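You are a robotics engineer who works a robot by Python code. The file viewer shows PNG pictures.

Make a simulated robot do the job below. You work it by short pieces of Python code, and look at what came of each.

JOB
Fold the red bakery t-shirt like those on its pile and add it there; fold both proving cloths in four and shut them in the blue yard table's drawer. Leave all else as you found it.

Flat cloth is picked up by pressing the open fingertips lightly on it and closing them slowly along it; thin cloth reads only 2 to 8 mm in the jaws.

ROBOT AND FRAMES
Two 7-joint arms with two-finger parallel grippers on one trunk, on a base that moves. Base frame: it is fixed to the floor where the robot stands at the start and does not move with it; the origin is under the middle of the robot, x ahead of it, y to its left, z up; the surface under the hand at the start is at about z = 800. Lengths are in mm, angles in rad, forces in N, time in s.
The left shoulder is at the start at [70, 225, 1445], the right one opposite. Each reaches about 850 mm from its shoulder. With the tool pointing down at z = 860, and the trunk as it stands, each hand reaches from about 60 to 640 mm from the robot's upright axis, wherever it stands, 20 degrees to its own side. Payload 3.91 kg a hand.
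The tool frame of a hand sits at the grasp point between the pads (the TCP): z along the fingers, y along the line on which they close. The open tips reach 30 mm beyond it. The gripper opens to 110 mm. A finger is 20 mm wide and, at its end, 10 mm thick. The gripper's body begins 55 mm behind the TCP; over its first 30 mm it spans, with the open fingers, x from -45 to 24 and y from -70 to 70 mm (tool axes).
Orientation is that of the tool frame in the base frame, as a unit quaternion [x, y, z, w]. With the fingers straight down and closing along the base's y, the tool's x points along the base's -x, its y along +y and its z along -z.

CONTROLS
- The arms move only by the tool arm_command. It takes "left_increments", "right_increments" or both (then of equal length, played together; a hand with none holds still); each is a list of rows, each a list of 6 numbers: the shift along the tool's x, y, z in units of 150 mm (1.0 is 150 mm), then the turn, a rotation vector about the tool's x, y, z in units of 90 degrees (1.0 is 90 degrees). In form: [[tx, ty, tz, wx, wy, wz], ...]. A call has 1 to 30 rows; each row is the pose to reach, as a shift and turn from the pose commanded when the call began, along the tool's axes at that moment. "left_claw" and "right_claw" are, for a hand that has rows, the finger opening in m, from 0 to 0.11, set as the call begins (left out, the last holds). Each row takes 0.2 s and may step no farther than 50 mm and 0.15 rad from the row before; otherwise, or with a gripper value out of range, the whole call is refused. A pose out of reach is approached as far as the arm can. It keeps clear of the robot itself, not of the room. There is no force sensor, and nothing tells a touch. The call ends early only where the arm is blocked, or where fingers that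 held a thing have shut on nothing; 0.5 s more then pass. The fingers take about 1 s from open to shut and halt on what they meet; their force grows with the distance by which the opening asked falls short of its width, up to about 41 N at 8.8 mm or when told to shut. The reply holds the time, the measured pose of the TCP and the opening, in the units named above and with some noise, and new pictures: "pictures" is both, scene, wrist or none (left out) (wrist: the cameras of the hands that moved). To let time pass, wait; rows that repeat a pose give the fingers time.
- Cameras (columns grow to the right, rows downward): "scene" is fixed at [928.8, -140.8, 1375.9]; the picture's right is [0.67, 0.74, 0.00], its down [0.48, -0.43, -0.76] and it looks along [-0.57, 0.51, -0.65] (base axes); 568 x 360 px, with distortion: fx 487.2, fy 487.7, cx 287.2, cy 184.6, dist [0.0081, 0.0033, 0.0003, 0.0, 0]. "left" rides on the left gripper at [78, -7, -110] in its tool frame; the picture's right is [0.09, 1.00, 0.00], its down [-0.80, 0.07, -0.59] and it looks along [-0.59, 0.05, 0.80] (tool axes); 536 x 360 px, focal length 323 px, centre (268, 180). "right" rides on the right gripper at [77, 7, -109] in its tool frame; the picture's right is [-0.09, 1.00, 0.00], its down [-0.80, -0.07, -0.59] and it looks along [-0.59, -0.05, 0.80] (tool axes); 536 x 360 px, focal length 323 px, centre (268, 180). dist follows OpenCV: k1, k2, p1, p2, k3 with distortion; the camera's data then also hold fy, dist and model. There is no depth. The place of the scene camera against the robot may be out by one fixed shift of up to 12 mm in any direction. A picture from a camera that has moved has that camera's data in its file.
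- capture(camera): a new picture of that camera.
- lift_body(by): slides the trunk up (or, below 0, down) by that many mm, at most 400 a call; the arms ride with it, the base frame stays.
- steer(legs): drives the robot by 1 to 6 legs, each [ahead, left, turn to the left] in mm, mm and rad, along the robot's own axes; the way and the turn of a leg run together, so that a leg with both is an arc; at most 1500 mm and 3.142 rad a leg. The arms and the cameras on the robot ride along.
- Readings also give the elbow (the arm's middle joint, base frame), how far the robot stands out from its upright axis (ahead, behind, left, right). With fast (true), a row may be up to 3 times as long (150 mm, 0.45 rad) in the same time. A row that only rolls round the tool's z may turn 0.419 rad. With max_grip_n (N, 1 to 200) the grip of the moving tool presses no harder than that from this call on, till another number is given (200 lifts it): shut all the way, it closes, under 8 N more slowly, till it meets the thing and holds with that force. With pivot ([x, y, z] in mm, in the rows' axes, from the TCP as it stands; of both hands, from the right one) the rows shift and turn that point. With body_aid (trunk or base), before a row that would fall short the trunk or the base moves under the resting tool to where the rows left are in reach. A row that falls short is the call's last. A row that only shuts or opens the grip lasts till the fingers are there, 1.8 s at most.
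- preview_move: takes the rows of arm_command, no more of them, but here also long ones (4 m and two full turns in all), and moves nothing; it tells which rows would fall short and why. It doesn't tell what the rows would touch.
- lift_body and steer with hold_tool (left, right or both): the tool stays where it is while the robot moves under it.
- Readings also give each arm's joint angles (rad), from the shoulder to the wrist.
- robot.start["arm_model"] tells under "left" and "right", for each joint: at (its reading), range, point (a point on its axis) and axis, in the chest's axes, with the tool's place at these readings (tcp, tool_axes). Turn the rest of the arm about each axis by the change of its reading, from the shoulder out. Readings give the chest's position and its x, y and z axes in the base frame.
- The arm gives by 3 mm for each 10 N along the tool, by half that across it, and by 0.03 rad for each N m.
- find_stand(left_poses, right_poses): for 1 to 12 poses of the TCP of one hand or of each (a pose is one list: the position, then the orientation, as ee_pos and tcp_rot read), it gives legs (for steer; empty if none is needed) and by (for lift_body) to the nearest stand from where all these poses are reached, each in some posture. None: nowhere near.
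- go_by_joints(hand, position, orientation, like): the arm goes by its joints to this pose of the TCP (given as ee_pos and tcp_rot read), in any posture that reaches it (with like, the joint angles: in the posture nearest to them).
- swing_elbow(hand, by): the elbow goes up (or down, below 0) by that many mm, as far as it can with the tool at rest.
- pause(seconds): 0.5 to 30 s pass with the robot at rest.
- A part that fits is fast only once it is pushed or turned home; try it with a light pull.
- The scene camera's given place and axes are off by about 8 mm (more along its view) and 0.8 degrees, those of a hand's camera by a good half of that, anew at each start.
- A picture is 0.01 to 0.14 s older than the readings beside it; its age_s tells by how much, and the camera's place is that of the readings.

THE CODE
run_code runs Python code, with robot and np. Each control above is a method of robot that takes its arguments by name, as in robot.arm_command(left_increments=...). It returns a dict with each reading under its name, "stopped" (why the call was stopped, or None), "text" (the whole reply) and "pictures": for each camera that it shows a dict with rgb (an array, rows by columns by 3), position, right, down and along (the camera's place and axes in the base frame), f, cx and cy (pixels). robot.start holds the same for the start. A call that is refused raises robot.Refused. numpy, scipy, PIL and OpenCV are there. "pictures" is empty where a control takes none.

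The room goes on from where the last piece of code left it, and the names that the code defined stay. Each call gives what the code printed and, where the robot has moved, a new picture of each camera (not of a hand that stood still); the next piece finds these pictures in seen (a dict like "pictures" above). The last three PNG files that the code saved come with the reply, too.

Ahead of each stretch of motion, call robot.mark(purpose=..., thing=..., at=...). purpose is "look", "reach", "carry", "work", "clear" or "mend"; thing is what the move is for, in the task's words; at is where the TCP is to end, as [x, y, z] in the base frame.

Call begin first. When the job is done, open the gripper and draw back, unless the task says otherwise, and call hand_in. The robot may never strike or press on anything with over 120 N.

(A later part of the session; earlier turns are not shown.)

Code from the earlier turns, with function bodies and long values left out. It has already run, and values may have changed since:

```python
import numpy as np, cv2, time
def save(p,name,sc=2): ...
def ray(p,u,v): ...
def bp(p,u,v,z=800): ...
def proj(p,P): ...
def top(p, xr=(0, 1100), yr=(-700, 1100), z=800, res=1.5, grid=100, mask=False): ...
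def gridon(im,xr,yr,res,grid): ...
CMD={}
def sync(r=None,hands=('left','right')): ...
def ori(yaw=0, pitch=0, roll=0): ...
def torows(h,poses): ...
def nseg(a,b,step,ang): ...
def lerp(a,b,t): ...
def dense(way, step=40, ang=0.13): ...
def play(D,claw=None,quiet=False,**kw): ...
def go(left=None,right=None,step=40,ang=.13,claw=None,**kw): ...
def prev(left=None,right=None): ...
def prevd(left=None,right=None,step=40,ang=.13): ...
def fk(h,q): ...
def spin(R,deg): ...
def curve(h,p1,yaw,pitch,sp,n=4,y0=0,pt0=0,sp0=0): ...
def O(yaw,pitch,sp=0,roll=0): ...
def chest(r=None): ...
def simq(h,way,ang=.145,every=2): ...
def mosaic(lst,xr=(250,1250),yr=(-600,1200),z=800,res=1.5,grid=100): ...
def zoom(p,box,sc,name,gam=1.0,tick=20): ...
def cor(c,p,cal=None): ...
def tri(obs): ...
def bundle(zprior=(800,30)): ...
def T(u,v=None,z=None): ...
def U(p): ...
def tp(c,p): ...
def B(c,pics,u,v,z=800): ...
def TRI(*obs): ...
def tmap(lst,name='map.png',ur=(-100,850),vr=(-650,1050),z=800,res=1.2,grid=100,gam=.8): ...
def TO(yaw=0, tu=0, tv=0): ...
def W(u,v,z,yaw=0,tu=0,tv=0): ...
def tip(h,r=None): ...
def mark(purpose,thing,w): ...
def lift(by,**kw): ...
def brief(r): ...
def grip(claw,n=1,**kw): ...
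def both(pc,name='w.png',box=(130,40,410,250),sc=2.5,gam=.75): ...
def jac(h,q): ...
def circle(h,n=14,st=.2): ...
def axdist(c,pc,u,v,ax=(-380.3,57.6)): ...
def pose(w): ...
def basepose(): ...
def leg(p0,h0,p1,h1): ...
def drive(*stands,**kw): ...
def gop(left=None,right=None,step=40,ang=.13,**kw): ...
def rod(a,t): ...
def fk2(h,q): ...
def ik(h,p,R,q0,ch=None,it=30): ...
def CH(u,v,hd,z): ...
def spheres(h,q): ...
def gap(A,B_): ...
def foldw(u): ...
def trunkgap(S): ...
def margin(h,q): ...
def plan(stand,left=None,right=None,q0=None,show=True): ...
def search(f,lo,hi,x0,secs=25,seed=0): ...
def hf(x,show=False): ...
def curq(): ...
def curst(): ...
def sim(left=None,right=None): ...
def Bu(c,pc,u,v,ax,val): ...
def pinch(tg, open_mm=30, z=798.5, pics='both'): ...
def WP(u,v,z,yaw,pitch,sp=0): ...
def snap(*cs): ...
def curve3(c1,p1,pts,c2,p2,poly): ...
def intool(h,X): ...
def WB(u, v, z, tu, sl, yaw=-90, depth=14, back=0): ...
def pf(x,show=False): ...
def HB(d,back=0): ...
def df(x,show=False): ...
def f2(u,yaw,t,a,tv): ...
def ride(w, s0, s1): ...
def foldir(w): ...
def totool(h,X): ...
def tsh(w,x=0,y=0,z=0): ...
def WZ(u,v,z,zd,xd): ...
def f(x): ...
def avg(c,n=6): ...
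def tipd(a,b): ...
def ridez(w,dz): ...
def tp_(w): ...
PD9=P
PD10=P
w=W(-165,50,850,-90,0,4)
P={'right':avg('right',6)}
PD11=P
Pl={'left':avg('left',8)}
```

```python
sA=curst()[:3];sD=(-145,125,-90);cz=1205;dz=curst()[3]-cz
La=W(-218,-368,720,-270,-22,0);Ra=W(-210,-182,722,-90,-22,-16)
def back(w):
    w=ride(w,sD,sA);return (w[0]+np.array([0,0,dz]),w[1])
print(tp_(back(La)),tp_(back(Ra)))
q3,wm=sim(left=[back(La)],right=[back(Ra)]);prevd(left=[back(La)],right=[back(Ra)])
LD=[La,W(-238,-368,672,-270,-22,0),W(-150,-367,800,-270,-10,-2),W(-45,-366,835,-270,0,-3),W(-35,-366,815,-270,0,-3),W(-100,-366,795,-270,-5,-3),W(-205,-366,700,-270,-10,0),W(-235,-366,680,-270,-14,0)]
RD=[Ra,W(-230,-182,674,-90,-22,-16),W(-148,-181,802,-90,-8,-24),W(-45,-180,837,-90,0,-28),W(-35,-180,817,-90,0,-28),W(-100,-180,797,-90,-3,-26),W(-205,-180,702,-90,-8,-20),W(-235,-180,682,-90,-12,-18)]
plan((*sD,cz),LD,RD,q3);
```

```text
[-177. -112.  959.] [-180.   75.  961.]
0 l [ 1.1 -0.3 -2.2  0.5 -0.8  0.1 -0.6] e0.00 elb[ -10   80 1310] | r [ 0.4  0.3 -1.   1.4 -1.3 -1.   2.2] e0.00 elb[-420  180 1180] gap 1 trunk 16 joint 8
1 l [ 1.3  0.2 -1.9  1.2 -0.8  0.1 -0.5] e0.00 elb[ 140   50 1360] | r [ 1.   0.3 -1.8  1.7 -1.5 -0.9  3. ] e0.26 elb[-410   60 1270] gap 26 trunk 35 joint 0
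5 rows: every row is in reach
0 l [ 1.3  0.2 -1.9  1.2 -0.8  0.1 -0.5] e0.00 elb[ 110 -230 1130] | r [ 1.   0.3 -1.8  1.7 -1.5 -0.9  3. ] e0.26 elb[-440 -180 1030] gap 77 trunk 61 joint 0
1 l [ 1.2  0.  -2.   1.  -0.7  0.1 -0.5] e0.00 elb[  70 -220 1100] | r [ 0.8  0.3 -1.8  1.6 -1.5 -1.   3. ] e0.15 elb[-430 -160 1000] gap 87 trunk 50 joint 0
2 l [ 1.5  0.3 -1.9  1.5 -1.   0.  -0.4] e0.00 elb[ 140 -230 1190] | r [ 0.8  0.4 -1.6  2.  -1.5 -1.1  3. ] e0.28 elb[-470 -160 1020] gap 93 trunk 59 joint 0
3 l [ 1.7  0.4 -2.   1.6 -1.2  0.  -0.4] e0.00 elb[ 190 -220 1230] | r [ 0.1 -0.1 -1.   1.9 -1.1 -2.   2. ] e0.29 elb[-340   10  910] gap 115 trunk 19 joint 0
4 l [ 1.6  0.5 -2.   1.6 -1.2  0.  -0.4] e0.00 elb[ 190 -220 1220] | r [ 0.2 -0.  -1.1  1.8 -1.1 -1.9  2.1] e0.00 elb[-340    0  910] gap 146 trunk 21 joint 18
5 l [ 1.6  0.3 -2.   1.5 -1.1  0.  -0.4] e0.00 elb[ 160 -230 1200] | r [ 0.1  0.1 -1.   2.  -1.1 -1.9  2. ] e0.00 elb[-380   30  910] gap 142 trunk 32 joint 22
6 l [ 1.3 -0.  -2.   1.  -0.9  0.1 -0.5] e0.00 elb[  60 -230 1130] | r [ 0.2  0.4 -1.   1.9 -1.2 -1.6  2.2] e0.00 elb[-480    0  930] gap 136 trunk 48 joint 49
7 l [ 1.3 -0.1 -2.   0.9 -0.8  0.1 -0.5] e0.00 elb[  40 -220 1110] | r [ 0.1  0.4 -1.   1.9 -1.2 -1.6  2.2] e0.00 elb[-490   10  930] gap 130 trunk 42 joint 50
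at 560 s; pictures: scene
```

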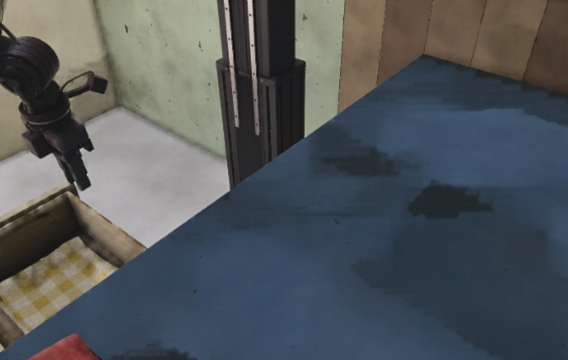

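```python
pv=prevd(left=[back(w) for w in LD],right=[back(w) for w in RD],step=30)
print({k:v for k,v in pv.items() if k not in('pictures','text')}.keys())
for q0 in ([0.1,0.5,-1.3,1.9,0.6,-1.3,0.8],[0.6,1.0,-1.7,2.0,0,-1.0,1.4]):
    plan((*sD,cz),LD,RD,{'left':q3['left'],'right':np.array(q0)})
```

```text
28 rows: every row is in reach
dict_keys(['stopped', 'every row is in reach'])
0 l [ 1.3  0.2 -1.9  1.2 -0.8  0.1 -0.5] e0.00 elb[ 110 -230 1130] | r [ 0.5  0.4 -1.7  1.9  0.7 -1.9  0.8] e0.00 elb[-470  -90  960] gap 128 trunk 61 joint 18
1 l [ 1.2  0.  -2.   1.  -0.7  0.1 -0.5] e0.00 elb[  70 -220 1100] | r [ 0.4  0.4 -1.7  1.8  0.8 -1.8  0.8] e0.00 elb[-480  -60  950] gap 128 trunk 50 joint 26
2 l [ 1.5  0.3 -1.9  1.5 -1.   0.  -0.4] e0.00 elb[ 140 -230 1190] | r [ 0.7  0.4 -1.8  2.1  0.8 -1.9  1. ] e0.00 elb[-460 -130  980] gap 132 trunk 38 joint 19
3 l [ 1.7  0.4 -2.   1.6 -1.2  0.  -0.4] e0.00 elb[ 190 -220 1230] | r [ 0.7  0.1 -1.8  2.   0.7 -1.9  1.1] e0.00 elb[-380 -140  980] gap 141 trunk 19 joint 17
4 l [ 1.6  0.5 -2.   1.6 -1.2  0.  -0.4] e0.00 elb[ 190 -220 1220] | r [ 0.7  0.1 -1.8  1.9  0.7 -1.9  1.1] e0.00 elb[-370 -130  970] gap 146 trunk 21 joint 30
5 l [ 1.6  0.3 -2.   1.5 -1.1  0.  -0.4] e0.00 elb[ 160 -230 1200] | r [ 0.7  0.3 -1.8  2.   0.8 -1.8  1. ] e0.00 elb[-430 -120  970] gap 142 trunk 32 joint 34
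6 l [ 1.3 -0.  -2.   1.  -0.9  0.1 -0.5] e0.00 elb[  60 -230 1130] | r [ 0.4  0.5 -1.6  2.   0.8 -1.6  0.7] e0.00 elb[-500  -30  950] gap 136 trunk 48 joint 22
7 l [ 1.3 -0.1 -2.   0.9 -0.8  0.1 -0.5] e0.00 elb[  40 -220 1110] | r [ 0.3  0.6 -1.5  1.9  0.8 -1.6  0.7] e0.00 elb[-510  -20  950] gap 132 trunk 42 joint 23
0 l [ 1.3  0.2 -1.9  1.2 -0.8  0.1 -0.5] e0.00 elb[ 110 -230 1130] | r [ 0.2  0.4 -1.1  1.9 -0.4 -1.9  1.5] e0.00 elb[-460   10  920] gap 128 trunk 61 joint 24
1 l [ 1.2  0.  -2.   1.  -0.7  0.1 -0.5] e0.00 elb[  70 -220 1100] | r [ 0.2  0.4 -1.2  1.8 -0.4 -1.7  1.6] e0.00 elb[-480    0  930] gap 128 trunk 50 joint 54
2 l [ 1.5  0.3 -1.9  1.5 -1.   0.  -0.4] e0.00 elb[ 140 -230 1190] | r [ 0.2  0.3 -1.1  2.1 -0.4 -1.9  1.6] e0.00 elb[-450    0  920] gap 132 trunk 38 joint 26
3 l [ 1.7  0.4 -2.   1.6 -1.2  0.  -0.4] e0.00 elb[ 190 -220 1230] | r [ 0.3  0.1 -1.3  2.  -0.4 -1.9  1.7] e0.00 elb[-380  -40  920] gap 141 trunk 19 joint 24
4 l [ 1.6  0.5 -2.   1.6 -1.2  0.  -0.4] e0.00 elb[ 190 -220 1220] | r [ 0.4  0.1 -1.3  1.9 -0.4 -1.8  1.7] e0.00 elb[-380  -50  930] gap 146 trunk 21 joint 36
5 l [ 1.6  0.3 -2.   1.5 -1.1  0.  -0.4] e0.00 elb[ 160 -230 1200] | r [ 0.3  0.3 -1.2  2.  -0.5 -1.8  1.7] e0.00 elb[-430  -30  920] gap 142 trunk 32 joint 41
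6 l [ 1.3 -0.  -2.   1.  -0.9  0.1 -0.5] e0.00 elb[  60 -230 1130] | r [ 0.2  0.5 -1.2  2.  -0.5 -1.6  1.7] e0.00 elb[-510    0  950] gap 136 trunk 48 joint 59
7 l [ 1.3 -0.1 -2.   0.9 -0.8  0.1 -0.5] e0.00 elb[  40 -220 1110] | r [ 0.2  0.6 -1.1  1.9 -0.5 -1.6  1.6] e0.00 elb[-520   10  950] gap 132 trunk 42 joint 50
at 560 s; pictures: scene
```

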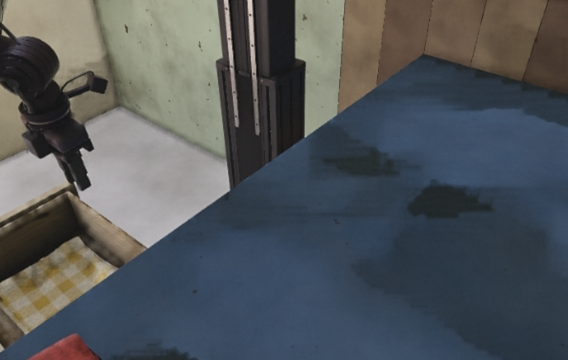

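```python
mark('mend','striped proving cloth',LD[1])
r=gop(left=[back(La)],right=[back(Ra)],step=25,claw={'left':.034,'right':.034})
r=drive(sD)
r=lift(-170);brief(r);P={c:avg(c,4) for c in('left','right')};PD12=P
zoom(P['left'],(0,0,400,240),3,'l.png',gam=.6)
zoom(P['right'],(200,0,536,240),3.5,'r.png',gam=.5)
```

```text
5 rows: every row is in reach
t 563.6 stopped None
  left tip [-176.4 -110.8  959.4] cmd [-176.5 -111.6  959.3] w 34.3 dR 0.009 q [ 1.33  0.18 -1.95  1.26 -0.76  0.06 -0.48] elb [ 146.   42. 1366.]
  right tip [-179.    75.1  962. ] cmd [-180.1   74.5  961.3] w 34.0 dR 0.003 q [ 0.2   0.39 -1.21  1.92 -0.26 -1.89  1.43] elb [-450.  227. 1167.]
  base [-134.  385.] hd -86.4 chest z 1444.6
t 566.0 stopped None
  left tip [-216.3 -364.6  960.7] cmd [-216.3 -364.6  960.7] w 34.3 dR 0.000 q [ 1.33  0.18 -1.95  1.26 -0.76  0.06 -0.48] elb [ 115. -234. 1366.]
  right tip [-207.5 -178.5  962.8] cmd [-207.5 -178.5  962.8] w 34.0 dR 0.000 q [ 0.2   0.39 -1.22  1.92 -0.26 -1.89  1.44] elb [-468.  -11. 1168.]
  base [-147.  127.] hd -89.7 chest z 1444.6
t 568.7 stopped None
  left tip [-216.8 -366.5  790.1] cmd [-216.8 -366.5  790.1] w 34.3 dR 0.000 q [ 1.33  0.18 -1.94  1.26 -0.76  0.06 -0.48] elb [ 115. -234. 1196.]
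  right tip [-208.3 -180.   792.3] cmd [-208.3 -180.   792.3] w 34.0 dR 0.000 q [ 0.2   0.39 -1.21  1.92 -0.25 -1.89  1.43] elb [-469.  -12.  998.]
  base [-147.  126.] hd -89.7 chest z 1275.0
at 569 s; pictures: scene, right, left, l.png, r.png
```

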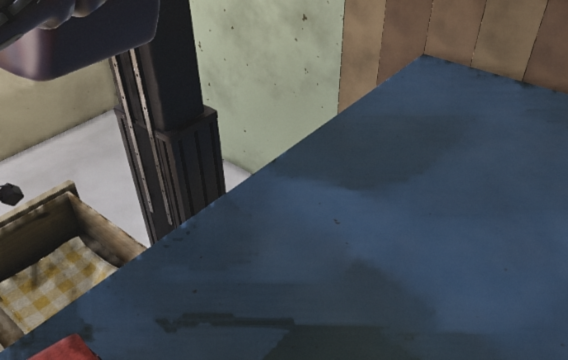

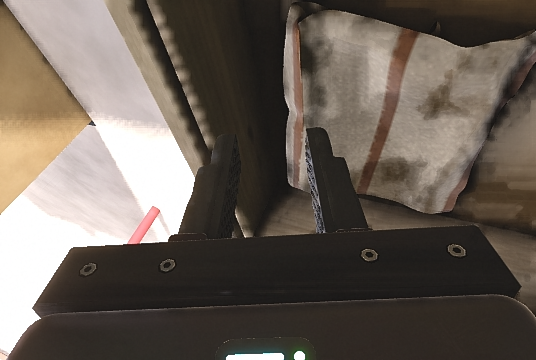

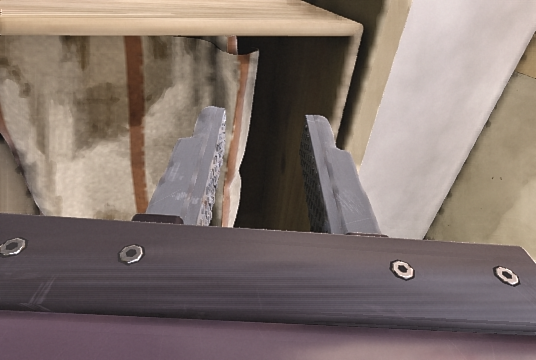

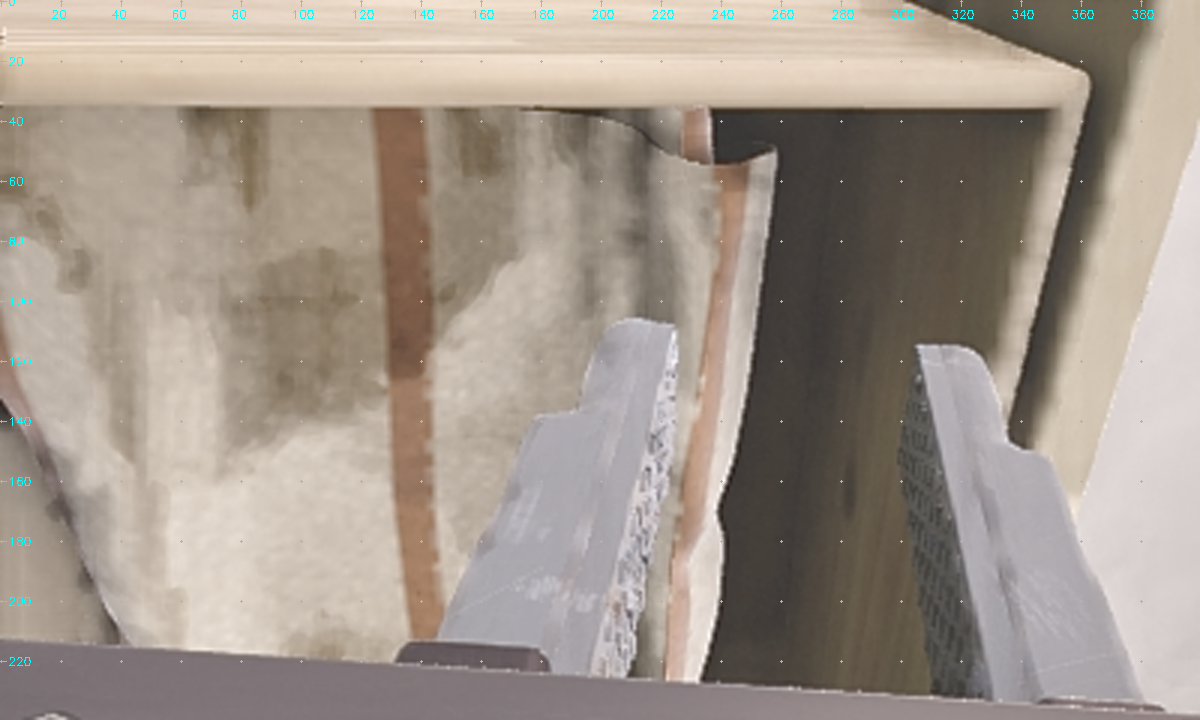

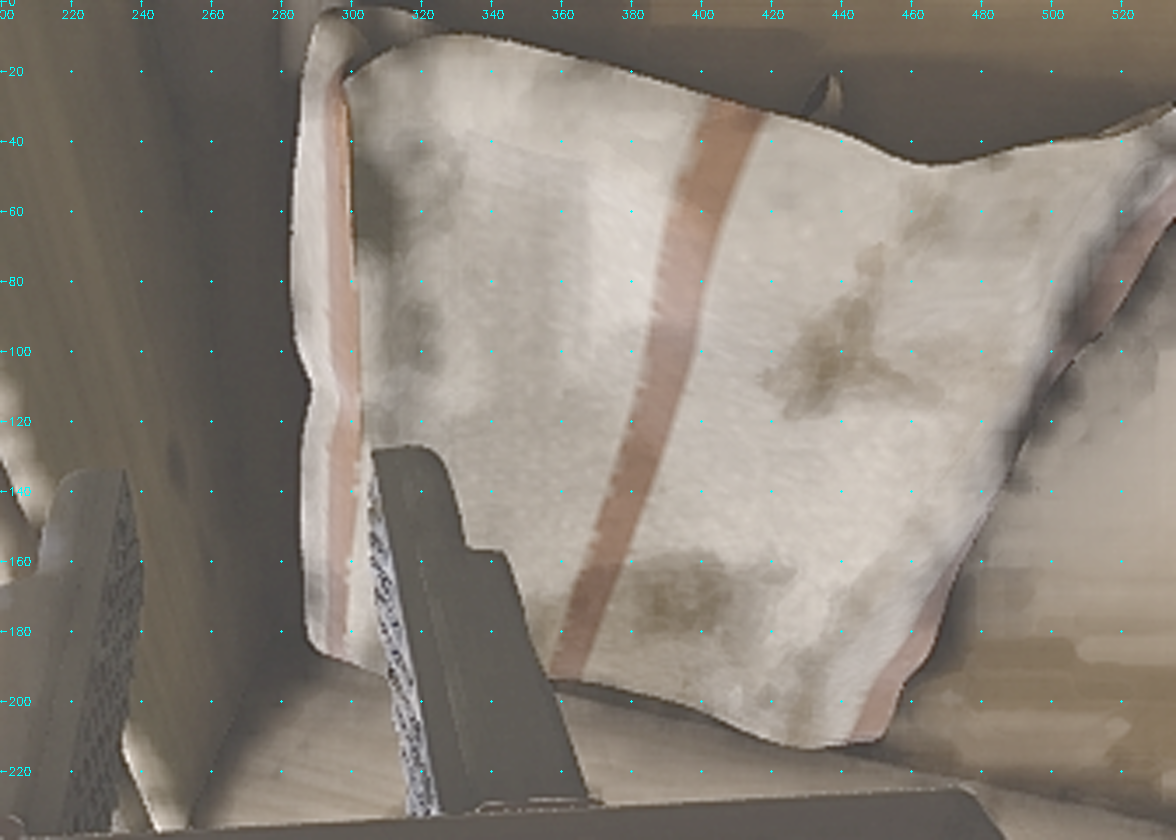

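```python
print('tip',TRI(('right',P,437,21),('right',PD10,365,126)))
print('far outer stripe',TRI(('left',P,245,55),('right',P,295,184)),TRI(('left',P,245,55),('left',PD9,256,22)))
print('far outer edge',TRI(('left',P,258,49),('left',PD9,269,21)))
print('far inner',TRI(('left',P,237,45),('left',PD9,254,16)))
print('mid dent',TRI(('left',P,239,171),('right',P,288,110)),TRI(('left',P,226,186),('right',P,299,115)))
print('near',TRI(('right',P,297,25),('right',PD10,300,126)),TRI(('right',P,292,3),('right',PD10,294,122)),TRI(('right',P,297,25),('left',PD9,236,185)))
print([B('right',P,297,25,z) for z in (670,680,690)],[B('right',P,286,30,z) for z in (665,675,685)])
```

```text
tip (array([-138.5, -178.5,  657.7]), np.float64(0.3))
far outer stripe (array([-244.2, -367.4,  681.4]), np.float64(1.4)) (array([-235.3, -373.5,  702.9]), np.float64(0.7))
far outer edge (array([-249.7, -372.9,  688.9]), np.float64(1.4))
far inner (array([-235.3, -375.2,  685.3]), np.float64(0.7))
mid dent (array([-245.5, -258.9,  675.7]), np.float64(0.7)) (array([-230.1, -252.5,  687.1]), np.float64(1.2))
near (array([-233.3, -182. ,  659.3]), np.float64(4.9)) (array([-238.1, -166.3,  663.6]), np.float64(0.7)) (array([-225.4, -170. ,  688.3]), np.float64(2.5))
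[array([-233.7, -179.6,  670. ]), array([-230.1, -174.3,  680. ]), array([-226.6, -169. ,  690. ])] [array([-244.8, -186.8,  665. ]), array([-240.9, -181.2,  675. ]), array([-237. , -175.7,  685. ])]
at 569 s; pictures: none, as the robot has not moved
```

```python
GL=W(-237,-370,672.5,-270,-18,-3);GR=W(-228,-185,674,-90,-18,-15)
mark('mend','striped proving cloth',GL)
r=lift(-68)
_,wm=sim(left=[tsh(GL,0,0,-30),GL],right=[tsh(GR,0,0,-30),GR])
assert wm>5
r=gop(left=[tsh(GL,0,0,-30),GL],right=[tsh(GR,0,0,-30),GR],step=[15,10],claw={'left':.04,'right':.04},pictures='wrist');Pa=r['pictures']
r=grip({'left':0,'right':0},max_grip_n=200,pictures='wrist');P=r['pictures']
both(Pa,'w0.png',gam=.55);both(P,gam=.55)
```

```text
0 l [ 1.3  0.2 -1.9  1.2 -0.8  0.1 -0.5] e0.00 elb[ 110 -230 1130] | r [ 0.2  0.4 -1.2  1.9 -0.2 -1.9  1.4] e0.00 elb[-470  -10  930] gap 128 trunk 62 joint 25
1 l [ 1.3  0.1 -2.   1.1 -0.8  0.  -0.5] e0.00 elb[  80 -230 1120] | r [ 0.2  0.4 -1.2  1.9 -0.2 -1.7  1.4] e0.00 elb[-490   10  930] gap 125 trunk 54 joint 51
2 l [ 1.2 -0.  -2.   1.  -0.7  0.1 -0.5] e0.00 elb[  60 -220 1100] | r [ 0.2  0.5 -1.2  1.8 -0.2 -1.7  1.4] e0.00 elb[-490    0  940] gap 119 trunk 47 joint 58
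5 rows: every row is in reach
t 571.5 stopped None
  left tip [-236.9 -369.7  673.7] cmd [-237.  -370.   672.5] w 40.2 dR 0.003 q [ 1.24  0.02 -2.    1.05 -0.74  0.02 -0.5 ] elb [  66. -228. 1102.]
  right tip [-228.1 -185.4  674.7] cmd [-228. -185.  674.] w 40.0 dR 0.002 q [ 0.18  0.48 -1.2   1.85 -0.24 -1.67  1.43] elb [-492.   -4.  938.]
  base [-147.  126.] hd -89.7 chest z 1207.0
t 573.5 stopped None
  left tip [-236.6 -369.2  672.3] cmd [-237.  -370.   672.5] w 7.8 dR 0.001 q [ 1.24  0.02 -2.    1.06 -0.73  0.02 -0.5 ] elb [  67. -228. 1101.]
  right tip [-228.  -186.1  674.1] cmd [-228. -185.  674.] w 2.4 dR 0.002 q [ 0.18  0.48 -1.2   1.85 -0.24 -1.67  1.43] elb [-493.   -5.  938.]
  base [-147.  126.] hd -89.7 chest z 1206.8
at 574 s; pictures: scene, right, left, w0.png, w.png
```

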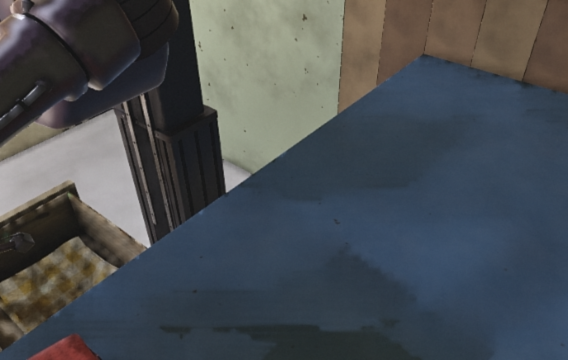

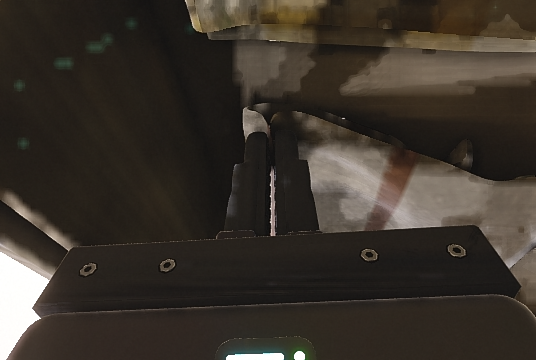

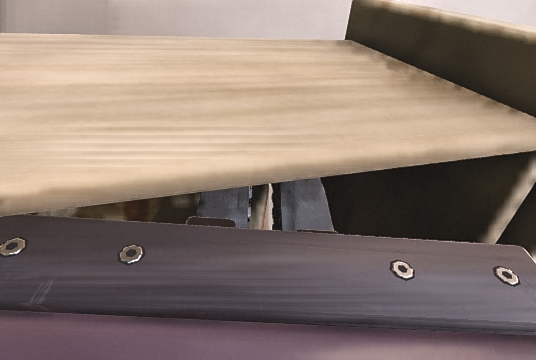

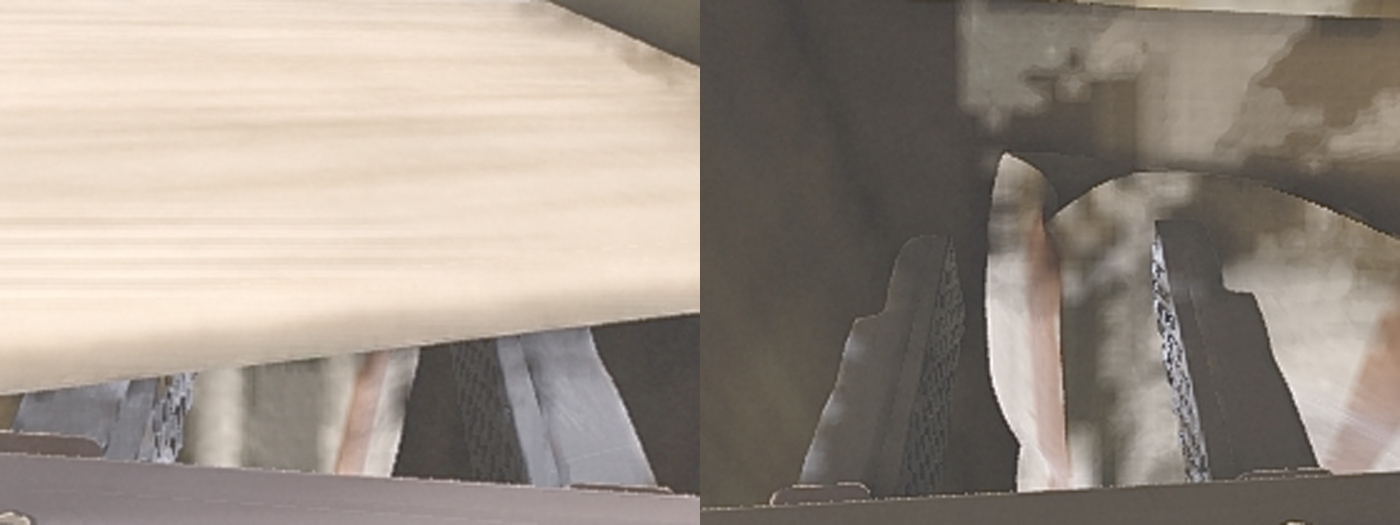

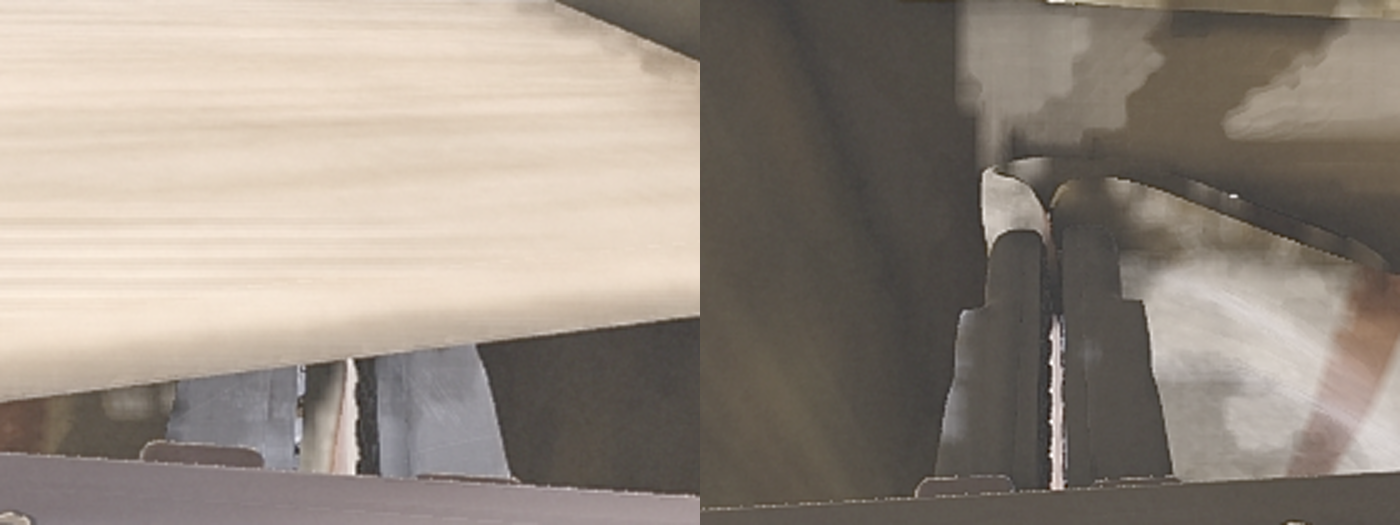

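```python
LD=[W(-222,-367,760,-270,-12,-3),W(-170,-366,838,-270,-6,-3),W(-42,-366,840,-270,0,-3)]
RD=[W(-217,-183,762,-90,-10,-21),W(-168,-182,840,-90,-3,-27),W(-42,-182,842,-90,0,-30)]
_,wm=sim(left=LD,right=RD);assert wm>0
mark('mend','striped proving cloth',LD[-1])
r=gop(left=LD,right=RD,step=20,pictures='both');time.sleep(1);P={c:avg(c,3) for c in('left','right')}
both(P,box=(100,0,440,240),sc=2,gam=.6)
```

```text
0 l [ 1.2 -0.  -2.   1.  -0.7  0.1 -0.5] e0.00 elb[  60 -220 1100] | r [ 0.2  0.5 -1.2  1.8 -0.2 -1.7  1.4] e0.00 elb[-490    0  940] gap 119 trunk 47 joint 59
1 l [ 1.4  0.1 -1.9  1.2 -1.   0.  -0.4] e0.00 elb[  80 -240 1160] | r [ 0.1  0.6 -1.1  2.2 -0.2 -1.7  1.4] e0.00 elb[-520   10  950] gap 125 trunk 51 joint 58
2 l [ 1.6  0.2 -1.9  1.4 -1.2  0.1 -0.3] e0.00 elb[ 110 -240 1210] | r [ 0.2  0.5 -1.2  2.3 -0.3 -1.8  1.5] e0.00 elb[-500  -10  940] gap 136 trunk 26 joint 36
3 l [ 1.7  0.5 -1.9  1.6 -1.2  0.  -0.4] e0.00 elb[ 190 -220 1230] | r [ 0.4  0.1 -1.4  2.  -0.3 -1.9  1.6] e0.00 elb[-390  -70  930] gap 138 trunk 16 joint 28
17 rows: every row is in reach
t 578.0 stopped None
  left tip [ -41.  -365.8  840.1] cmd [ -42. -366.  840.] w 3.8 dR 0.006 q [ 1.68  0.47 -1.95  1.66 -1.22  0.02 -0.38] elb [ 198. -222. 1229.]
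  right tip [ -41.1 -182.2  841.7] cmd [ -42. -182.  842.] w 2.4 dR 0.004 q [ 0.42  0.12 -1.4   2.   -0.28 -1.88  1.67] elb [-387.  -73.  934.]
  base [-147.  126.] hd -89.7 chest z 1206.4
at 579 s; pictures: scene, right, left, w.png
```

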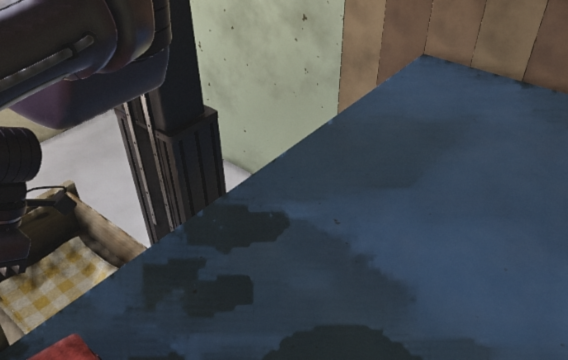

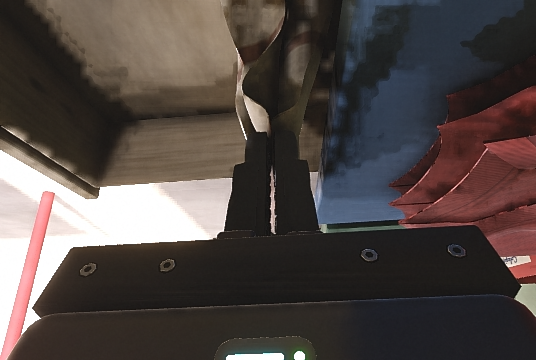

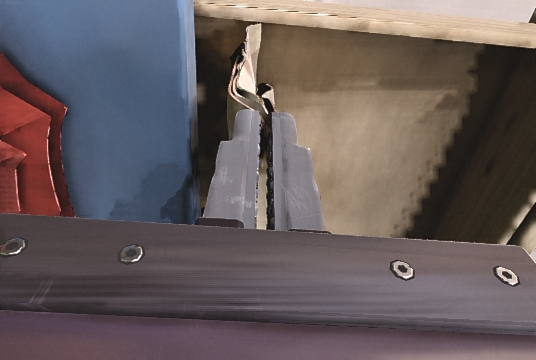

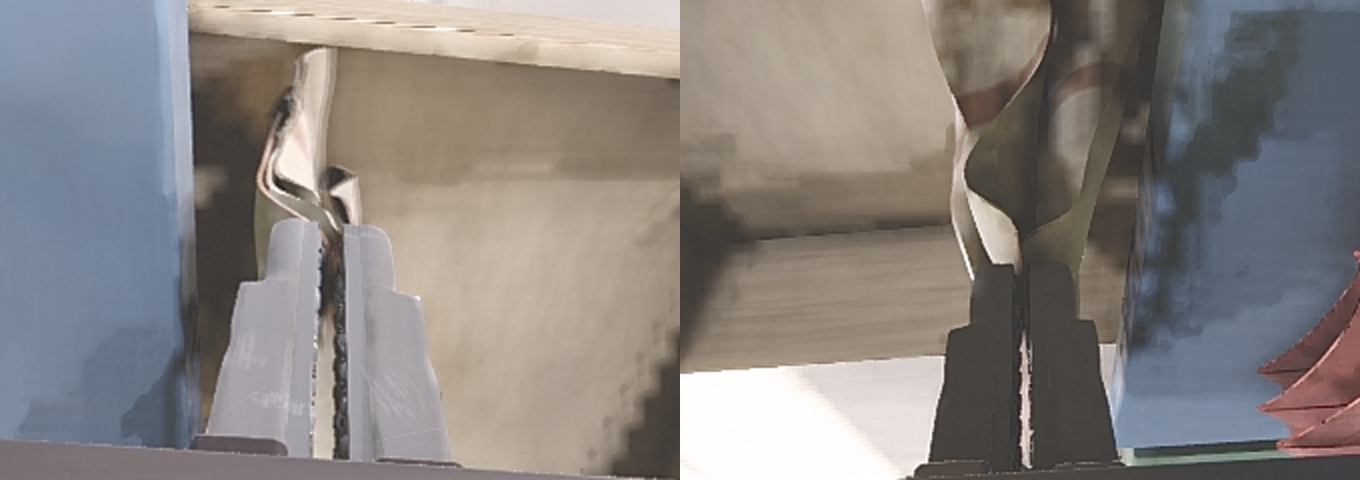

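```python
pth=[(-38,808,0),(-118,784,-4),(-185,738,-10),(-226,698,-16),(-245,680,-18)]
LD=[W(u,-366,z,-270,t,-3) for u,z,t in pth]
RD=[W(u,-182,z+2,-90,t,tv) for (u,z,t),tv in zip(pth,(-29,-26,-21,-18,-16))]
_,wm=sim(left=LD,right=RD);assert wm>0
mark('mend','striped proving cloth',LD[-1])
r=gop(left=LD,right=RD,step=16,pictures='both');P={c:avg(c,5) for c in('left','right')}
zoom(P['right'],(200,0,536,240),3.5,'r.png',gam=.5)
```

```text
0 l [ 1.7  0.5 -2.   1.6 -1.2  0.  -0.4] e0.00 elb[ 190 -220 1230] | r [ 0.4  0.1 -1.4  2.  -0.3 -1.9  1.6] e0.00 elb[-390  -70  930] gap 138 trunk 16 joint 27
1 l [ 1.6  0.4 -2.   1.6 -1.2 -0.  -0.4] e0.00 elb[ 190 -220 1210] | r [ 0.4  0.1 -1.4  1.9 -0.3 -1.8  1.7] e0.00 elb[-390  -70  930] gap 146 trunk 23 joint 43
2 l [ 1.5  0.3 -2.   1.4 -1.1 -0.  -0.4] e0.00 elb[ 140 -230 1190] | r [ 0.3  0.3 -1.3  2.  -0.3 -1.8  1.6] e0.00 elb[-450  -40  930] gap 140 trunk 31 joint 45
3 l [ 1.4  0.1 -2.   1.3 -1.  -0.  -0.4] e0.00 elb[ 100 -230 1150] | r [ 0.2  0.5 -1.2  2.  -0.3 -1.7  1.5] e0.00 elb[-490  -10  940] gap 130 trunk 58 joint 54
4 l [ 1.3  0.  -2.   1.1 -0.8  0.  -0.5] e0.00 elb[  70 -230 1120] | r [ 0.2  0.5 -1.2  1.9 -0.3 -1.7  1.5] e0.00 elb[-500    0  940] gap 124 trunk 52 joint 65
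5 l [ 1.2 -0.  -2.   1.  -0.8  0.  -0.5] e0.00 elb[  60 -220 1100] | r [ 0.2  0.5 -1.2  1.9 -0.3 -1.7  1.5] e0.00 elb[-510   10  940] gap 120 trunk 47 joint 58
20 rows: every row is in reach
t 584.2 stopped None
  left tip [-245.2 -366.   680.1] cmd [-245. -366.  680.] w 3.8 dR 0.004 q [ 1.24  0.01 -1.97  1.06 -0.76 -0.   -0.5 ] elb [  64. -228. 1103.]
  right tip [-245.9 -182.5  681.9] cmd [-245. -182.  682.] w 2.4 dR 0.004 q [ 0.17  0.55 -1.2   1.92 -0.25 -1.66  1.45] elb [-511.   -0.  946.]
  base [-147.  126.] hd -89.7 chest z 1207.4
at 584 s; pictures: scene, right, left, r.png
```

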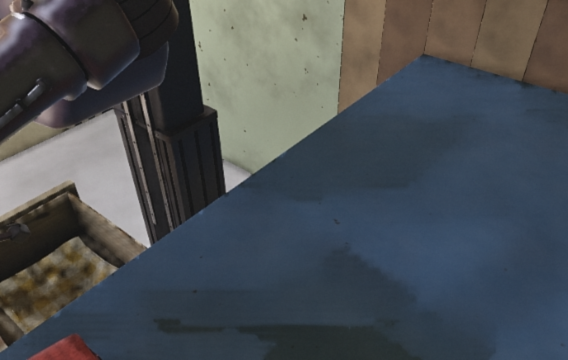

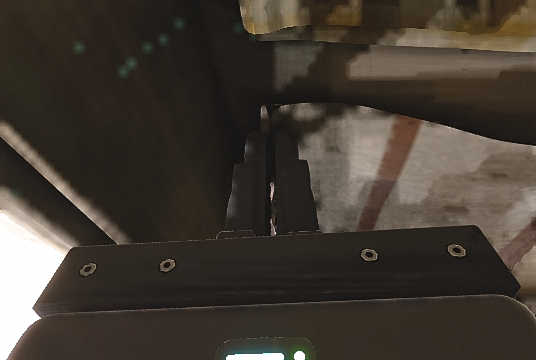

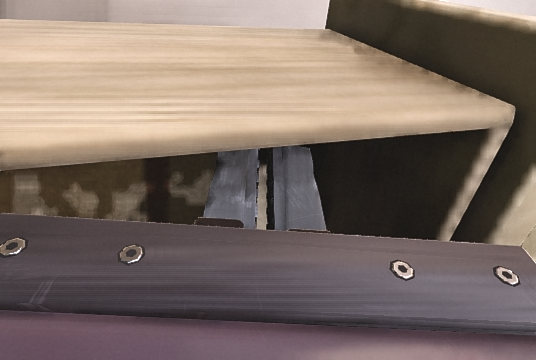

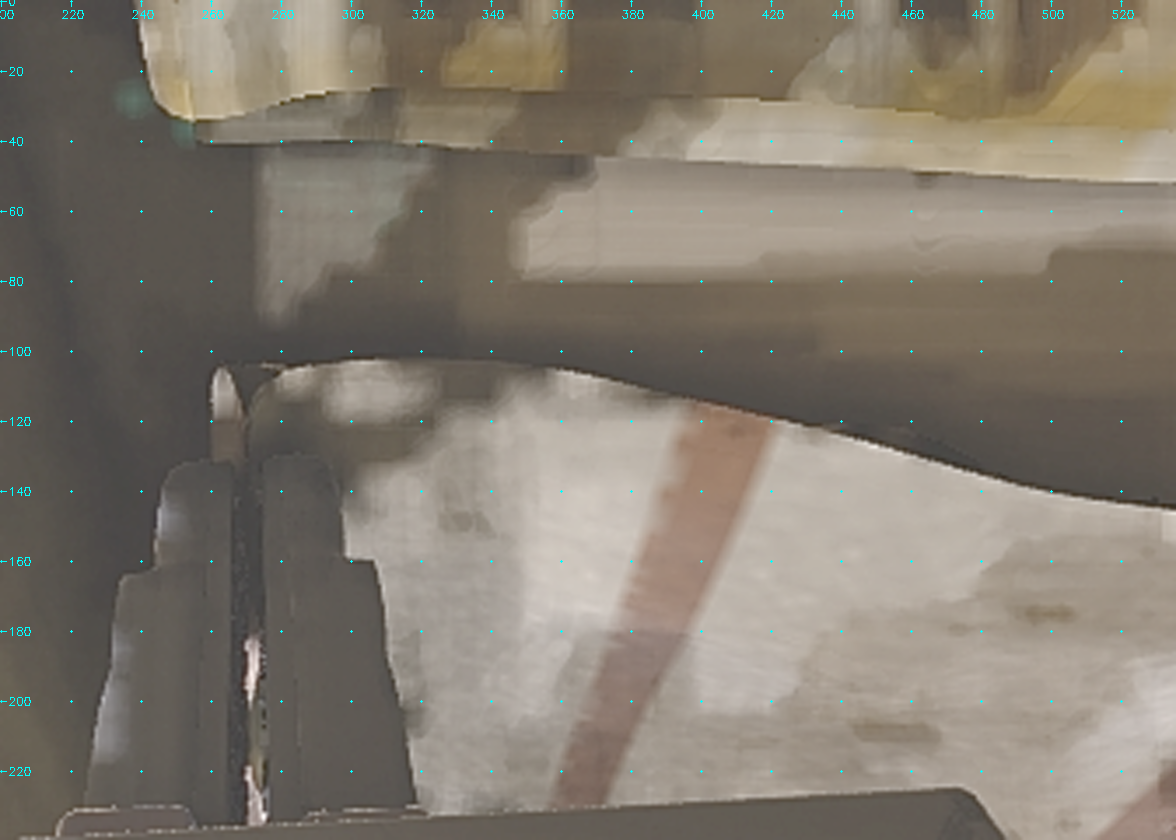

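```python
mark('clear','striped proving cloth',(CMD['right'][0]+np.array([0,0,130.]),None))
grip({'left':.022,'right':.022},quiet=True)
Pq=snap('right')
r=lift(130);brief(r);P={c:avg(c,5) for c in('left','right')};PD13=P
zoom(P['left'],(0,0,400,240),3,'l.png',gam=.6)
zoom(P['right'],(200,0,536,240),3.5,'r.png',gam=.5)
```

```text
t 592.3 stopped None
  left tip [-244.8 -366.2  808.9] cmd [-244.8 -366.2  808.9] w 21.9 dR 0.000 q [ 1.24  0.01 -1.98  1.07 -0.76  0.   -0.49] elb [  64. -228. 1233.]
  right tip [-245.2 -183.   811. ] cmd [-245.2 -183.   811. ] w 22.4 dR 0.000 q [ 0.16  0.54 -1.18  1.92 -0.28 -1.66  1.47] elb [-510.    1. 1075.]
  base [-147.  126.] hd -89.7 chest z 1336.5
at 592 s; pictures: scene, right, left, l.png, r.png
```

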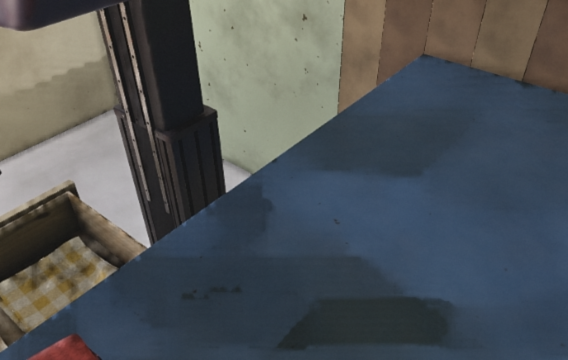

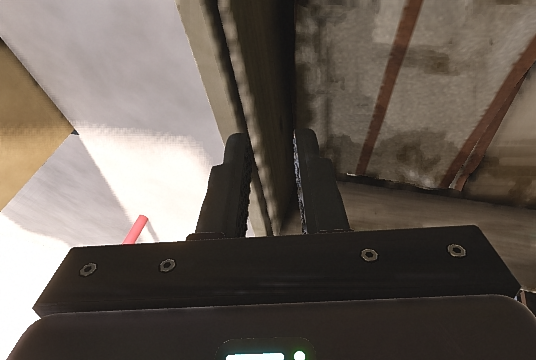

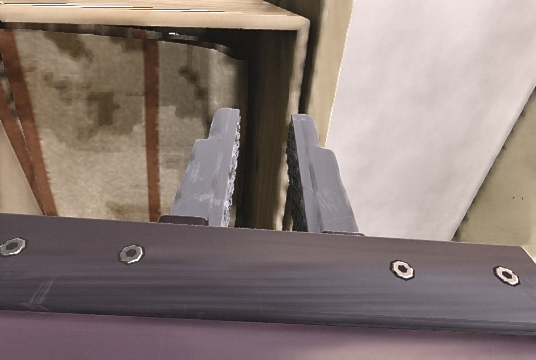

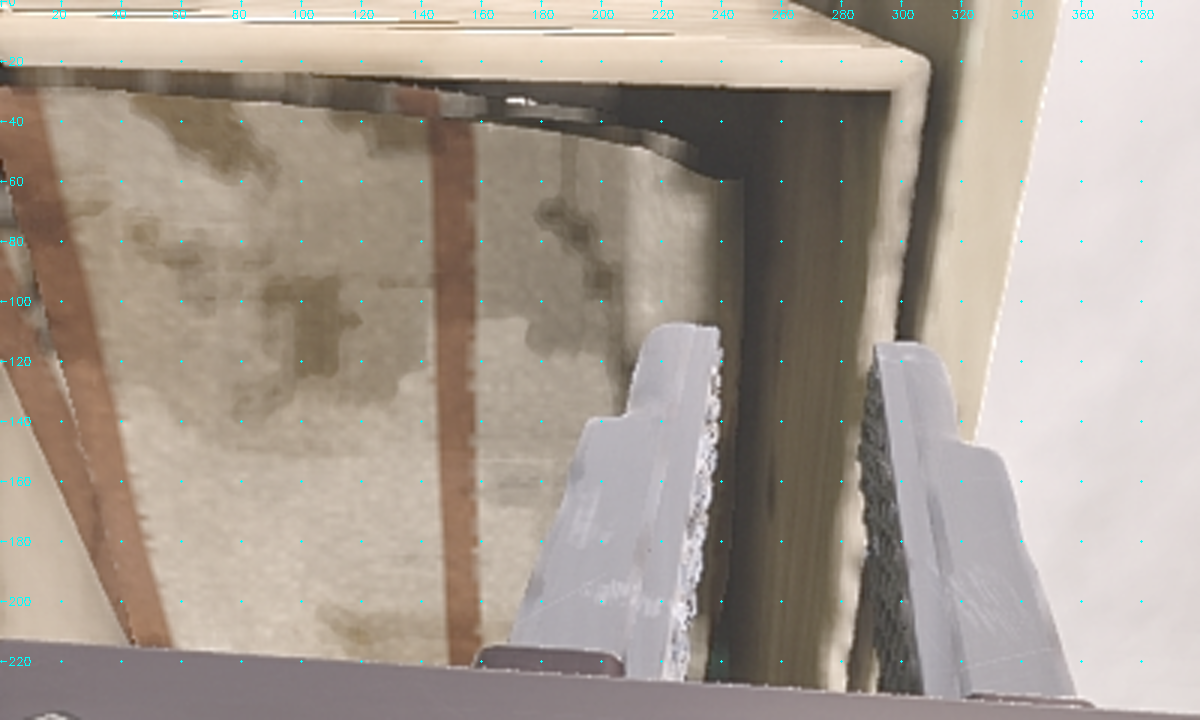

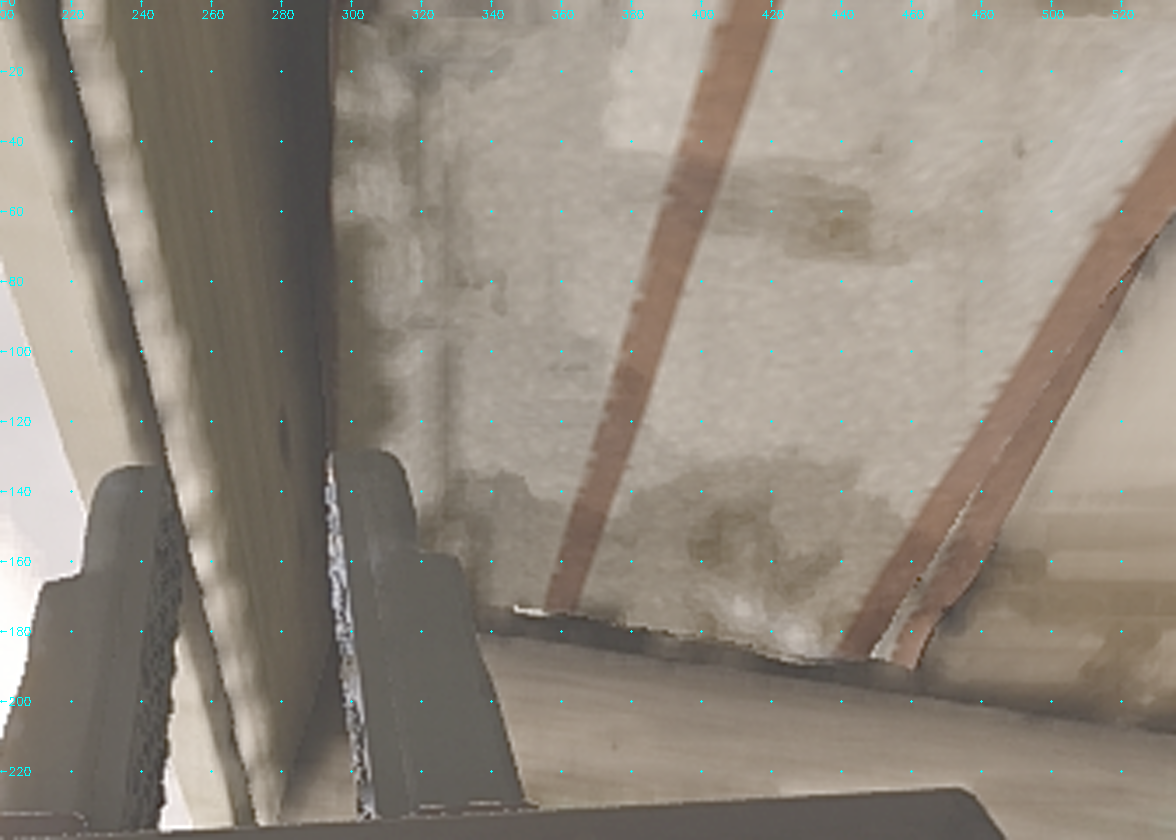

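```python
print(TRI(('left',P,150,39),('right',P,360,174)),TRI(('left',P,14,29),('right',P,440,186)),TRI(('left',P,38,195),('right',P,528,70)))
GL=W(-240,-122,671,-270,-18,0);GR=W(-236,17,673,-90,-18,-13)
sD=(-147,368,-90)
LD=[W(-240,-124,690,-270,-18,-3),GL,W(-225,-121,770,-270,-12,-2),W(-175,-120,868,-270,-6,-2),W(-36,-120,872,-270,0,-2),W(-30,-120,843,-270,0,-2),W(-110,-120,820,-270,-4,-2),W(-246,-120,680,-270,-18,0)]
RD=[W(-240,59,692,-90,-18,-16),GR,W(-222,18,772,-90,-10,-21),W(-173,19,870,-90,-3,-29),W(-36,19,874,-90,0,-32),W(-30,19,845,-90,0,-31),W(-110,19,822,-90,-4,-27),W(-246,18,682,-90,-18,-13)]
for cz in (1215,1235): plan((*sD,cz),LD,RD,curq())
```

```text
(array([-199. , -374.9,  664.4]), np.float64(0.3)) (array([-111.5, -378.8,  661.9]), np.float64(2.8)) (array([ -84.6, -234.4,  649.1]), np.float64(0.7))
0 l [ 1.2  0.  -2.   1.  -0.8  0.  -0.5] e0.00 elb[  60   20 1110] | r [ 0.2  0.5 -1.2  1.9 -0.3 -1.7  1.4] e0.00 elb[-500  250  950] gap 119 trunk 49 joint 62
1 l [ 1.2 -0.  -2.   0.9 -0.8  0.1 -0.5] e0.00 elb[  50   30 1100] | r [ 0.2  0.4 -1.   1.7 -0.3 -1.6  1.3] e0.00 elb[-470  250  940] gap 75 trunk 44 joint 54
2 l [ 1.4  0.1 -1.9  1.2 -1.   0.  -0.4] e0.00 elb[  80   10 1160] | r [ 0.1  0.5 -1.   2.1 -0.3 -1.7  1.3] e0.00 elb[-500  260  950] gap 81 trunk 50 joint 63
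3 l [ 1.6  0.2 -1.8  1.4 -1.2  0.1 -0.3] e0.00 elb[ 110    0 1230] | r [ 0.2  0.4 -1.   2.3 -0.3 -1.8  1.3] e0.00 elb[-480  240  940] gap 95 trunk 47 joint 36
4 l [ 1.7  0.5 -1.9  1.7 -1.3  0.1 -0.4] e0.00 elb[ 200   30 1240] | r [ 0.4  0.1 -1.3  1.9 -0.3 -1.9  1.6] e0.00 elb[-370  170  950] gap 106 trunk 50 joint 28
5 l [ 1.6  0.5 -1.9  1.6 -1.2  0.  -0.4] e0.00 elb[ 200   30 1230] | r [ 0.4  0.1 -1.3  1.9 -0.3 -1.8  1.6] e0.00 elb[-370  170  950] gap 107 trunk 53 joint 42
6 l [ 1.6  0.3 -1.9  1.5 -1.2  0.  -0.4] e0.00 elb[ 150   10 1210] | r [ 0.3  0.3 -1.2  2.  -0.3 -1.8  1.5] e0.00 elb[-430  200  940] gap 99 trunk 60 joint 41
7 l [ 1.2 -0.  -2.   0.9 -0.8  0.1 -0.6] e0.00 elb[  50   20 1100] | r [ 0.1  0.4 -1.   1.8 -0.4 -1.6  1.3] e0.00 elb[-480  250  940] gap 74 trunk 44 joint 53
0 l [ 1.2 -0.  -2.   1.  -0.7  0.  -0.5] e0.00 elb[  50   20 1120] | r [ 0.2  0.5 -1.2  1.8 -0.3 -1.6  1.5] e0.00 elb[-500  240  970] gap 119 trunk 46 joint 57
1 l [ 1.2 -0.1 -2.   0.8 -0.7  0.1 -0.6] e0.00 elb[  40   30 1110] | r [ 0.2  0.4 -1.1  1.7 -0.3 -1.6  1.3] e0.00 elb[-470  240  960] gap 75 trunk 40 joint 48
2 l [ 1.4  0.  -1.9  1.2 -1.   0.  -0.4] e0.00 elb[  70   10 1170] | r [ 0.1  0.5 -1.   2.  -0.3 -1.6  1.4] e0.00 elb[-510  250  970] gap 81 trunk 48 joint 59
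3 l [ 1.6  0.2 -1.8  1.4 -1.2  0.1 -0.3] e0.00 elb[ 110    0 1240] | r [ 0.2  0.5 -1.   2.2 -0.3 -1.8  1.4] e0.00 elb[-490  230  970] gap 95 trunk 51 joint 47
4 l [ 1.7  0.5 -1.9  1.6 -1.2  0.  -0.4] e0.00 elb[ 200   30 1250] | r [ 0.5  0.1 -1.3  1.9 -0.3 -1.8  1.6] e0.00 elb[-380  170  970] gap 106 trunk 50 joint 38
5 l [ 1.6  0.5 -2.   1.6 -1.2 -0.  -0.5] e0.00 elb[ 200   30 1240] | r [ 0.5  0.1 -1.3  1.8 -0.3 -1.7  1.7] e0.00 elb[-380  160  970] gap 107 trunk 55 joint 52
6 l [ 1.5  0.3 -1.9  1.5 -1.1 -0.  -0.4] e0.00 elb[ 150   10 1220] | r [ 0.3  0.3 -1.2  2.  -0.4 -1.7  1.6] e0.00 elb[-440  200  960] gap 99 trunk 64 joint 52
7 l [ 1.2 -0.1 -2.   0.8 -0.8  0.1 -0.6] e0.00 elb[  40   30 1110] | r [ 0.2  0.4 -1.   1.7 -0.4 -1.6  1.4] e0.00 elb[-480  250  960] gap 74 trunk 41 joint 49
at 592 s; pictures: none, as the robot has not moved
```

```python
mark('mend','checked proving cloth',GL)
r=drive(sD)
dz=np.array([0,0,108.])
wl,wr=[(tsh(g,0,0,-22)[0]+dz,g[1]) for g in (GL,GR)]
_,wm=sim(left=[wl],right=[wr]);assert wm>5
r=gop(left=[wl],right=[wr],step=20,claw={'left':.04,'right':.04});P={c:avg(c,4) for c in('left','right')};PD14=P
zoom(P['left'],(0,0,400,240),3,'l.png',gam=.6)
zoom(P['right'],(200,0,536,240),3.5,'r.png',gam=.5)
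```

```text
t 594.7 stopped None
  left tip [-247.4 -123.9  809.8] cmd [-247.4 -123.9  809.8] w 21.9 dR 0.000 q [ 1.24  0.01 -1.98  1.07 -0.76  0.   -0.49] elb [  62.   12. 1233.]
  right tip [-247.    59.4  811.8] cmd [-247.    59.4  811.8] w 22.4 dR 0.000 q [ 0.16  0.54 -1.18  1.92 -0.28 -1.66  1.47] elb [-511.  245. 1075.]
  base [-145.  362.] hd -90.4 chest z 1336.5
0 l [ 1.2  0.  -2.   1.  -0.8  0.  -0.5] e0.00 elb[  60   10 1230] | r [ 0.2  0.5 -1.2  1.9 -0.3 -1.7  1.5] e0.00 elb[-510  250 1070] gap 119 trunk 48 joint 60
1 l [ 1.2  0.  -2.   1.  -0.8  0.1 -0.5] e0.00 elb[  60   10 1230] | r [ 0.2  0.4 -1.   1.8 -0.3 -1.6  1.3] e0.00 elb[-470  240 1060] gap 80 trunk 49 joint 62
3 rows: every row is in reach
t 595.8 stopped None
  left tip [-233.1 -122.   800.3] cmd [-233.2 -122.   799.9] w 39.7 dR 0.003 q [ 1.23  0.03 -1.98  1.03 -0.76  0.06 -0.52] elb [  67.   13. 1229.]
  right tip [-228.9   22.1  801.2] cmd [-229.3   21.9  801.4] w 40.2 dR 0.003 q [ 0.16  0.4  -1.06  1.77 -0.3  -1.66  1.33] elb [-473.  242. 1059.]
  base [-145.  362.] hd -90.4 chest z 1336.5
at 596 s; pictures: scene, right, left, l.png, r.png
```

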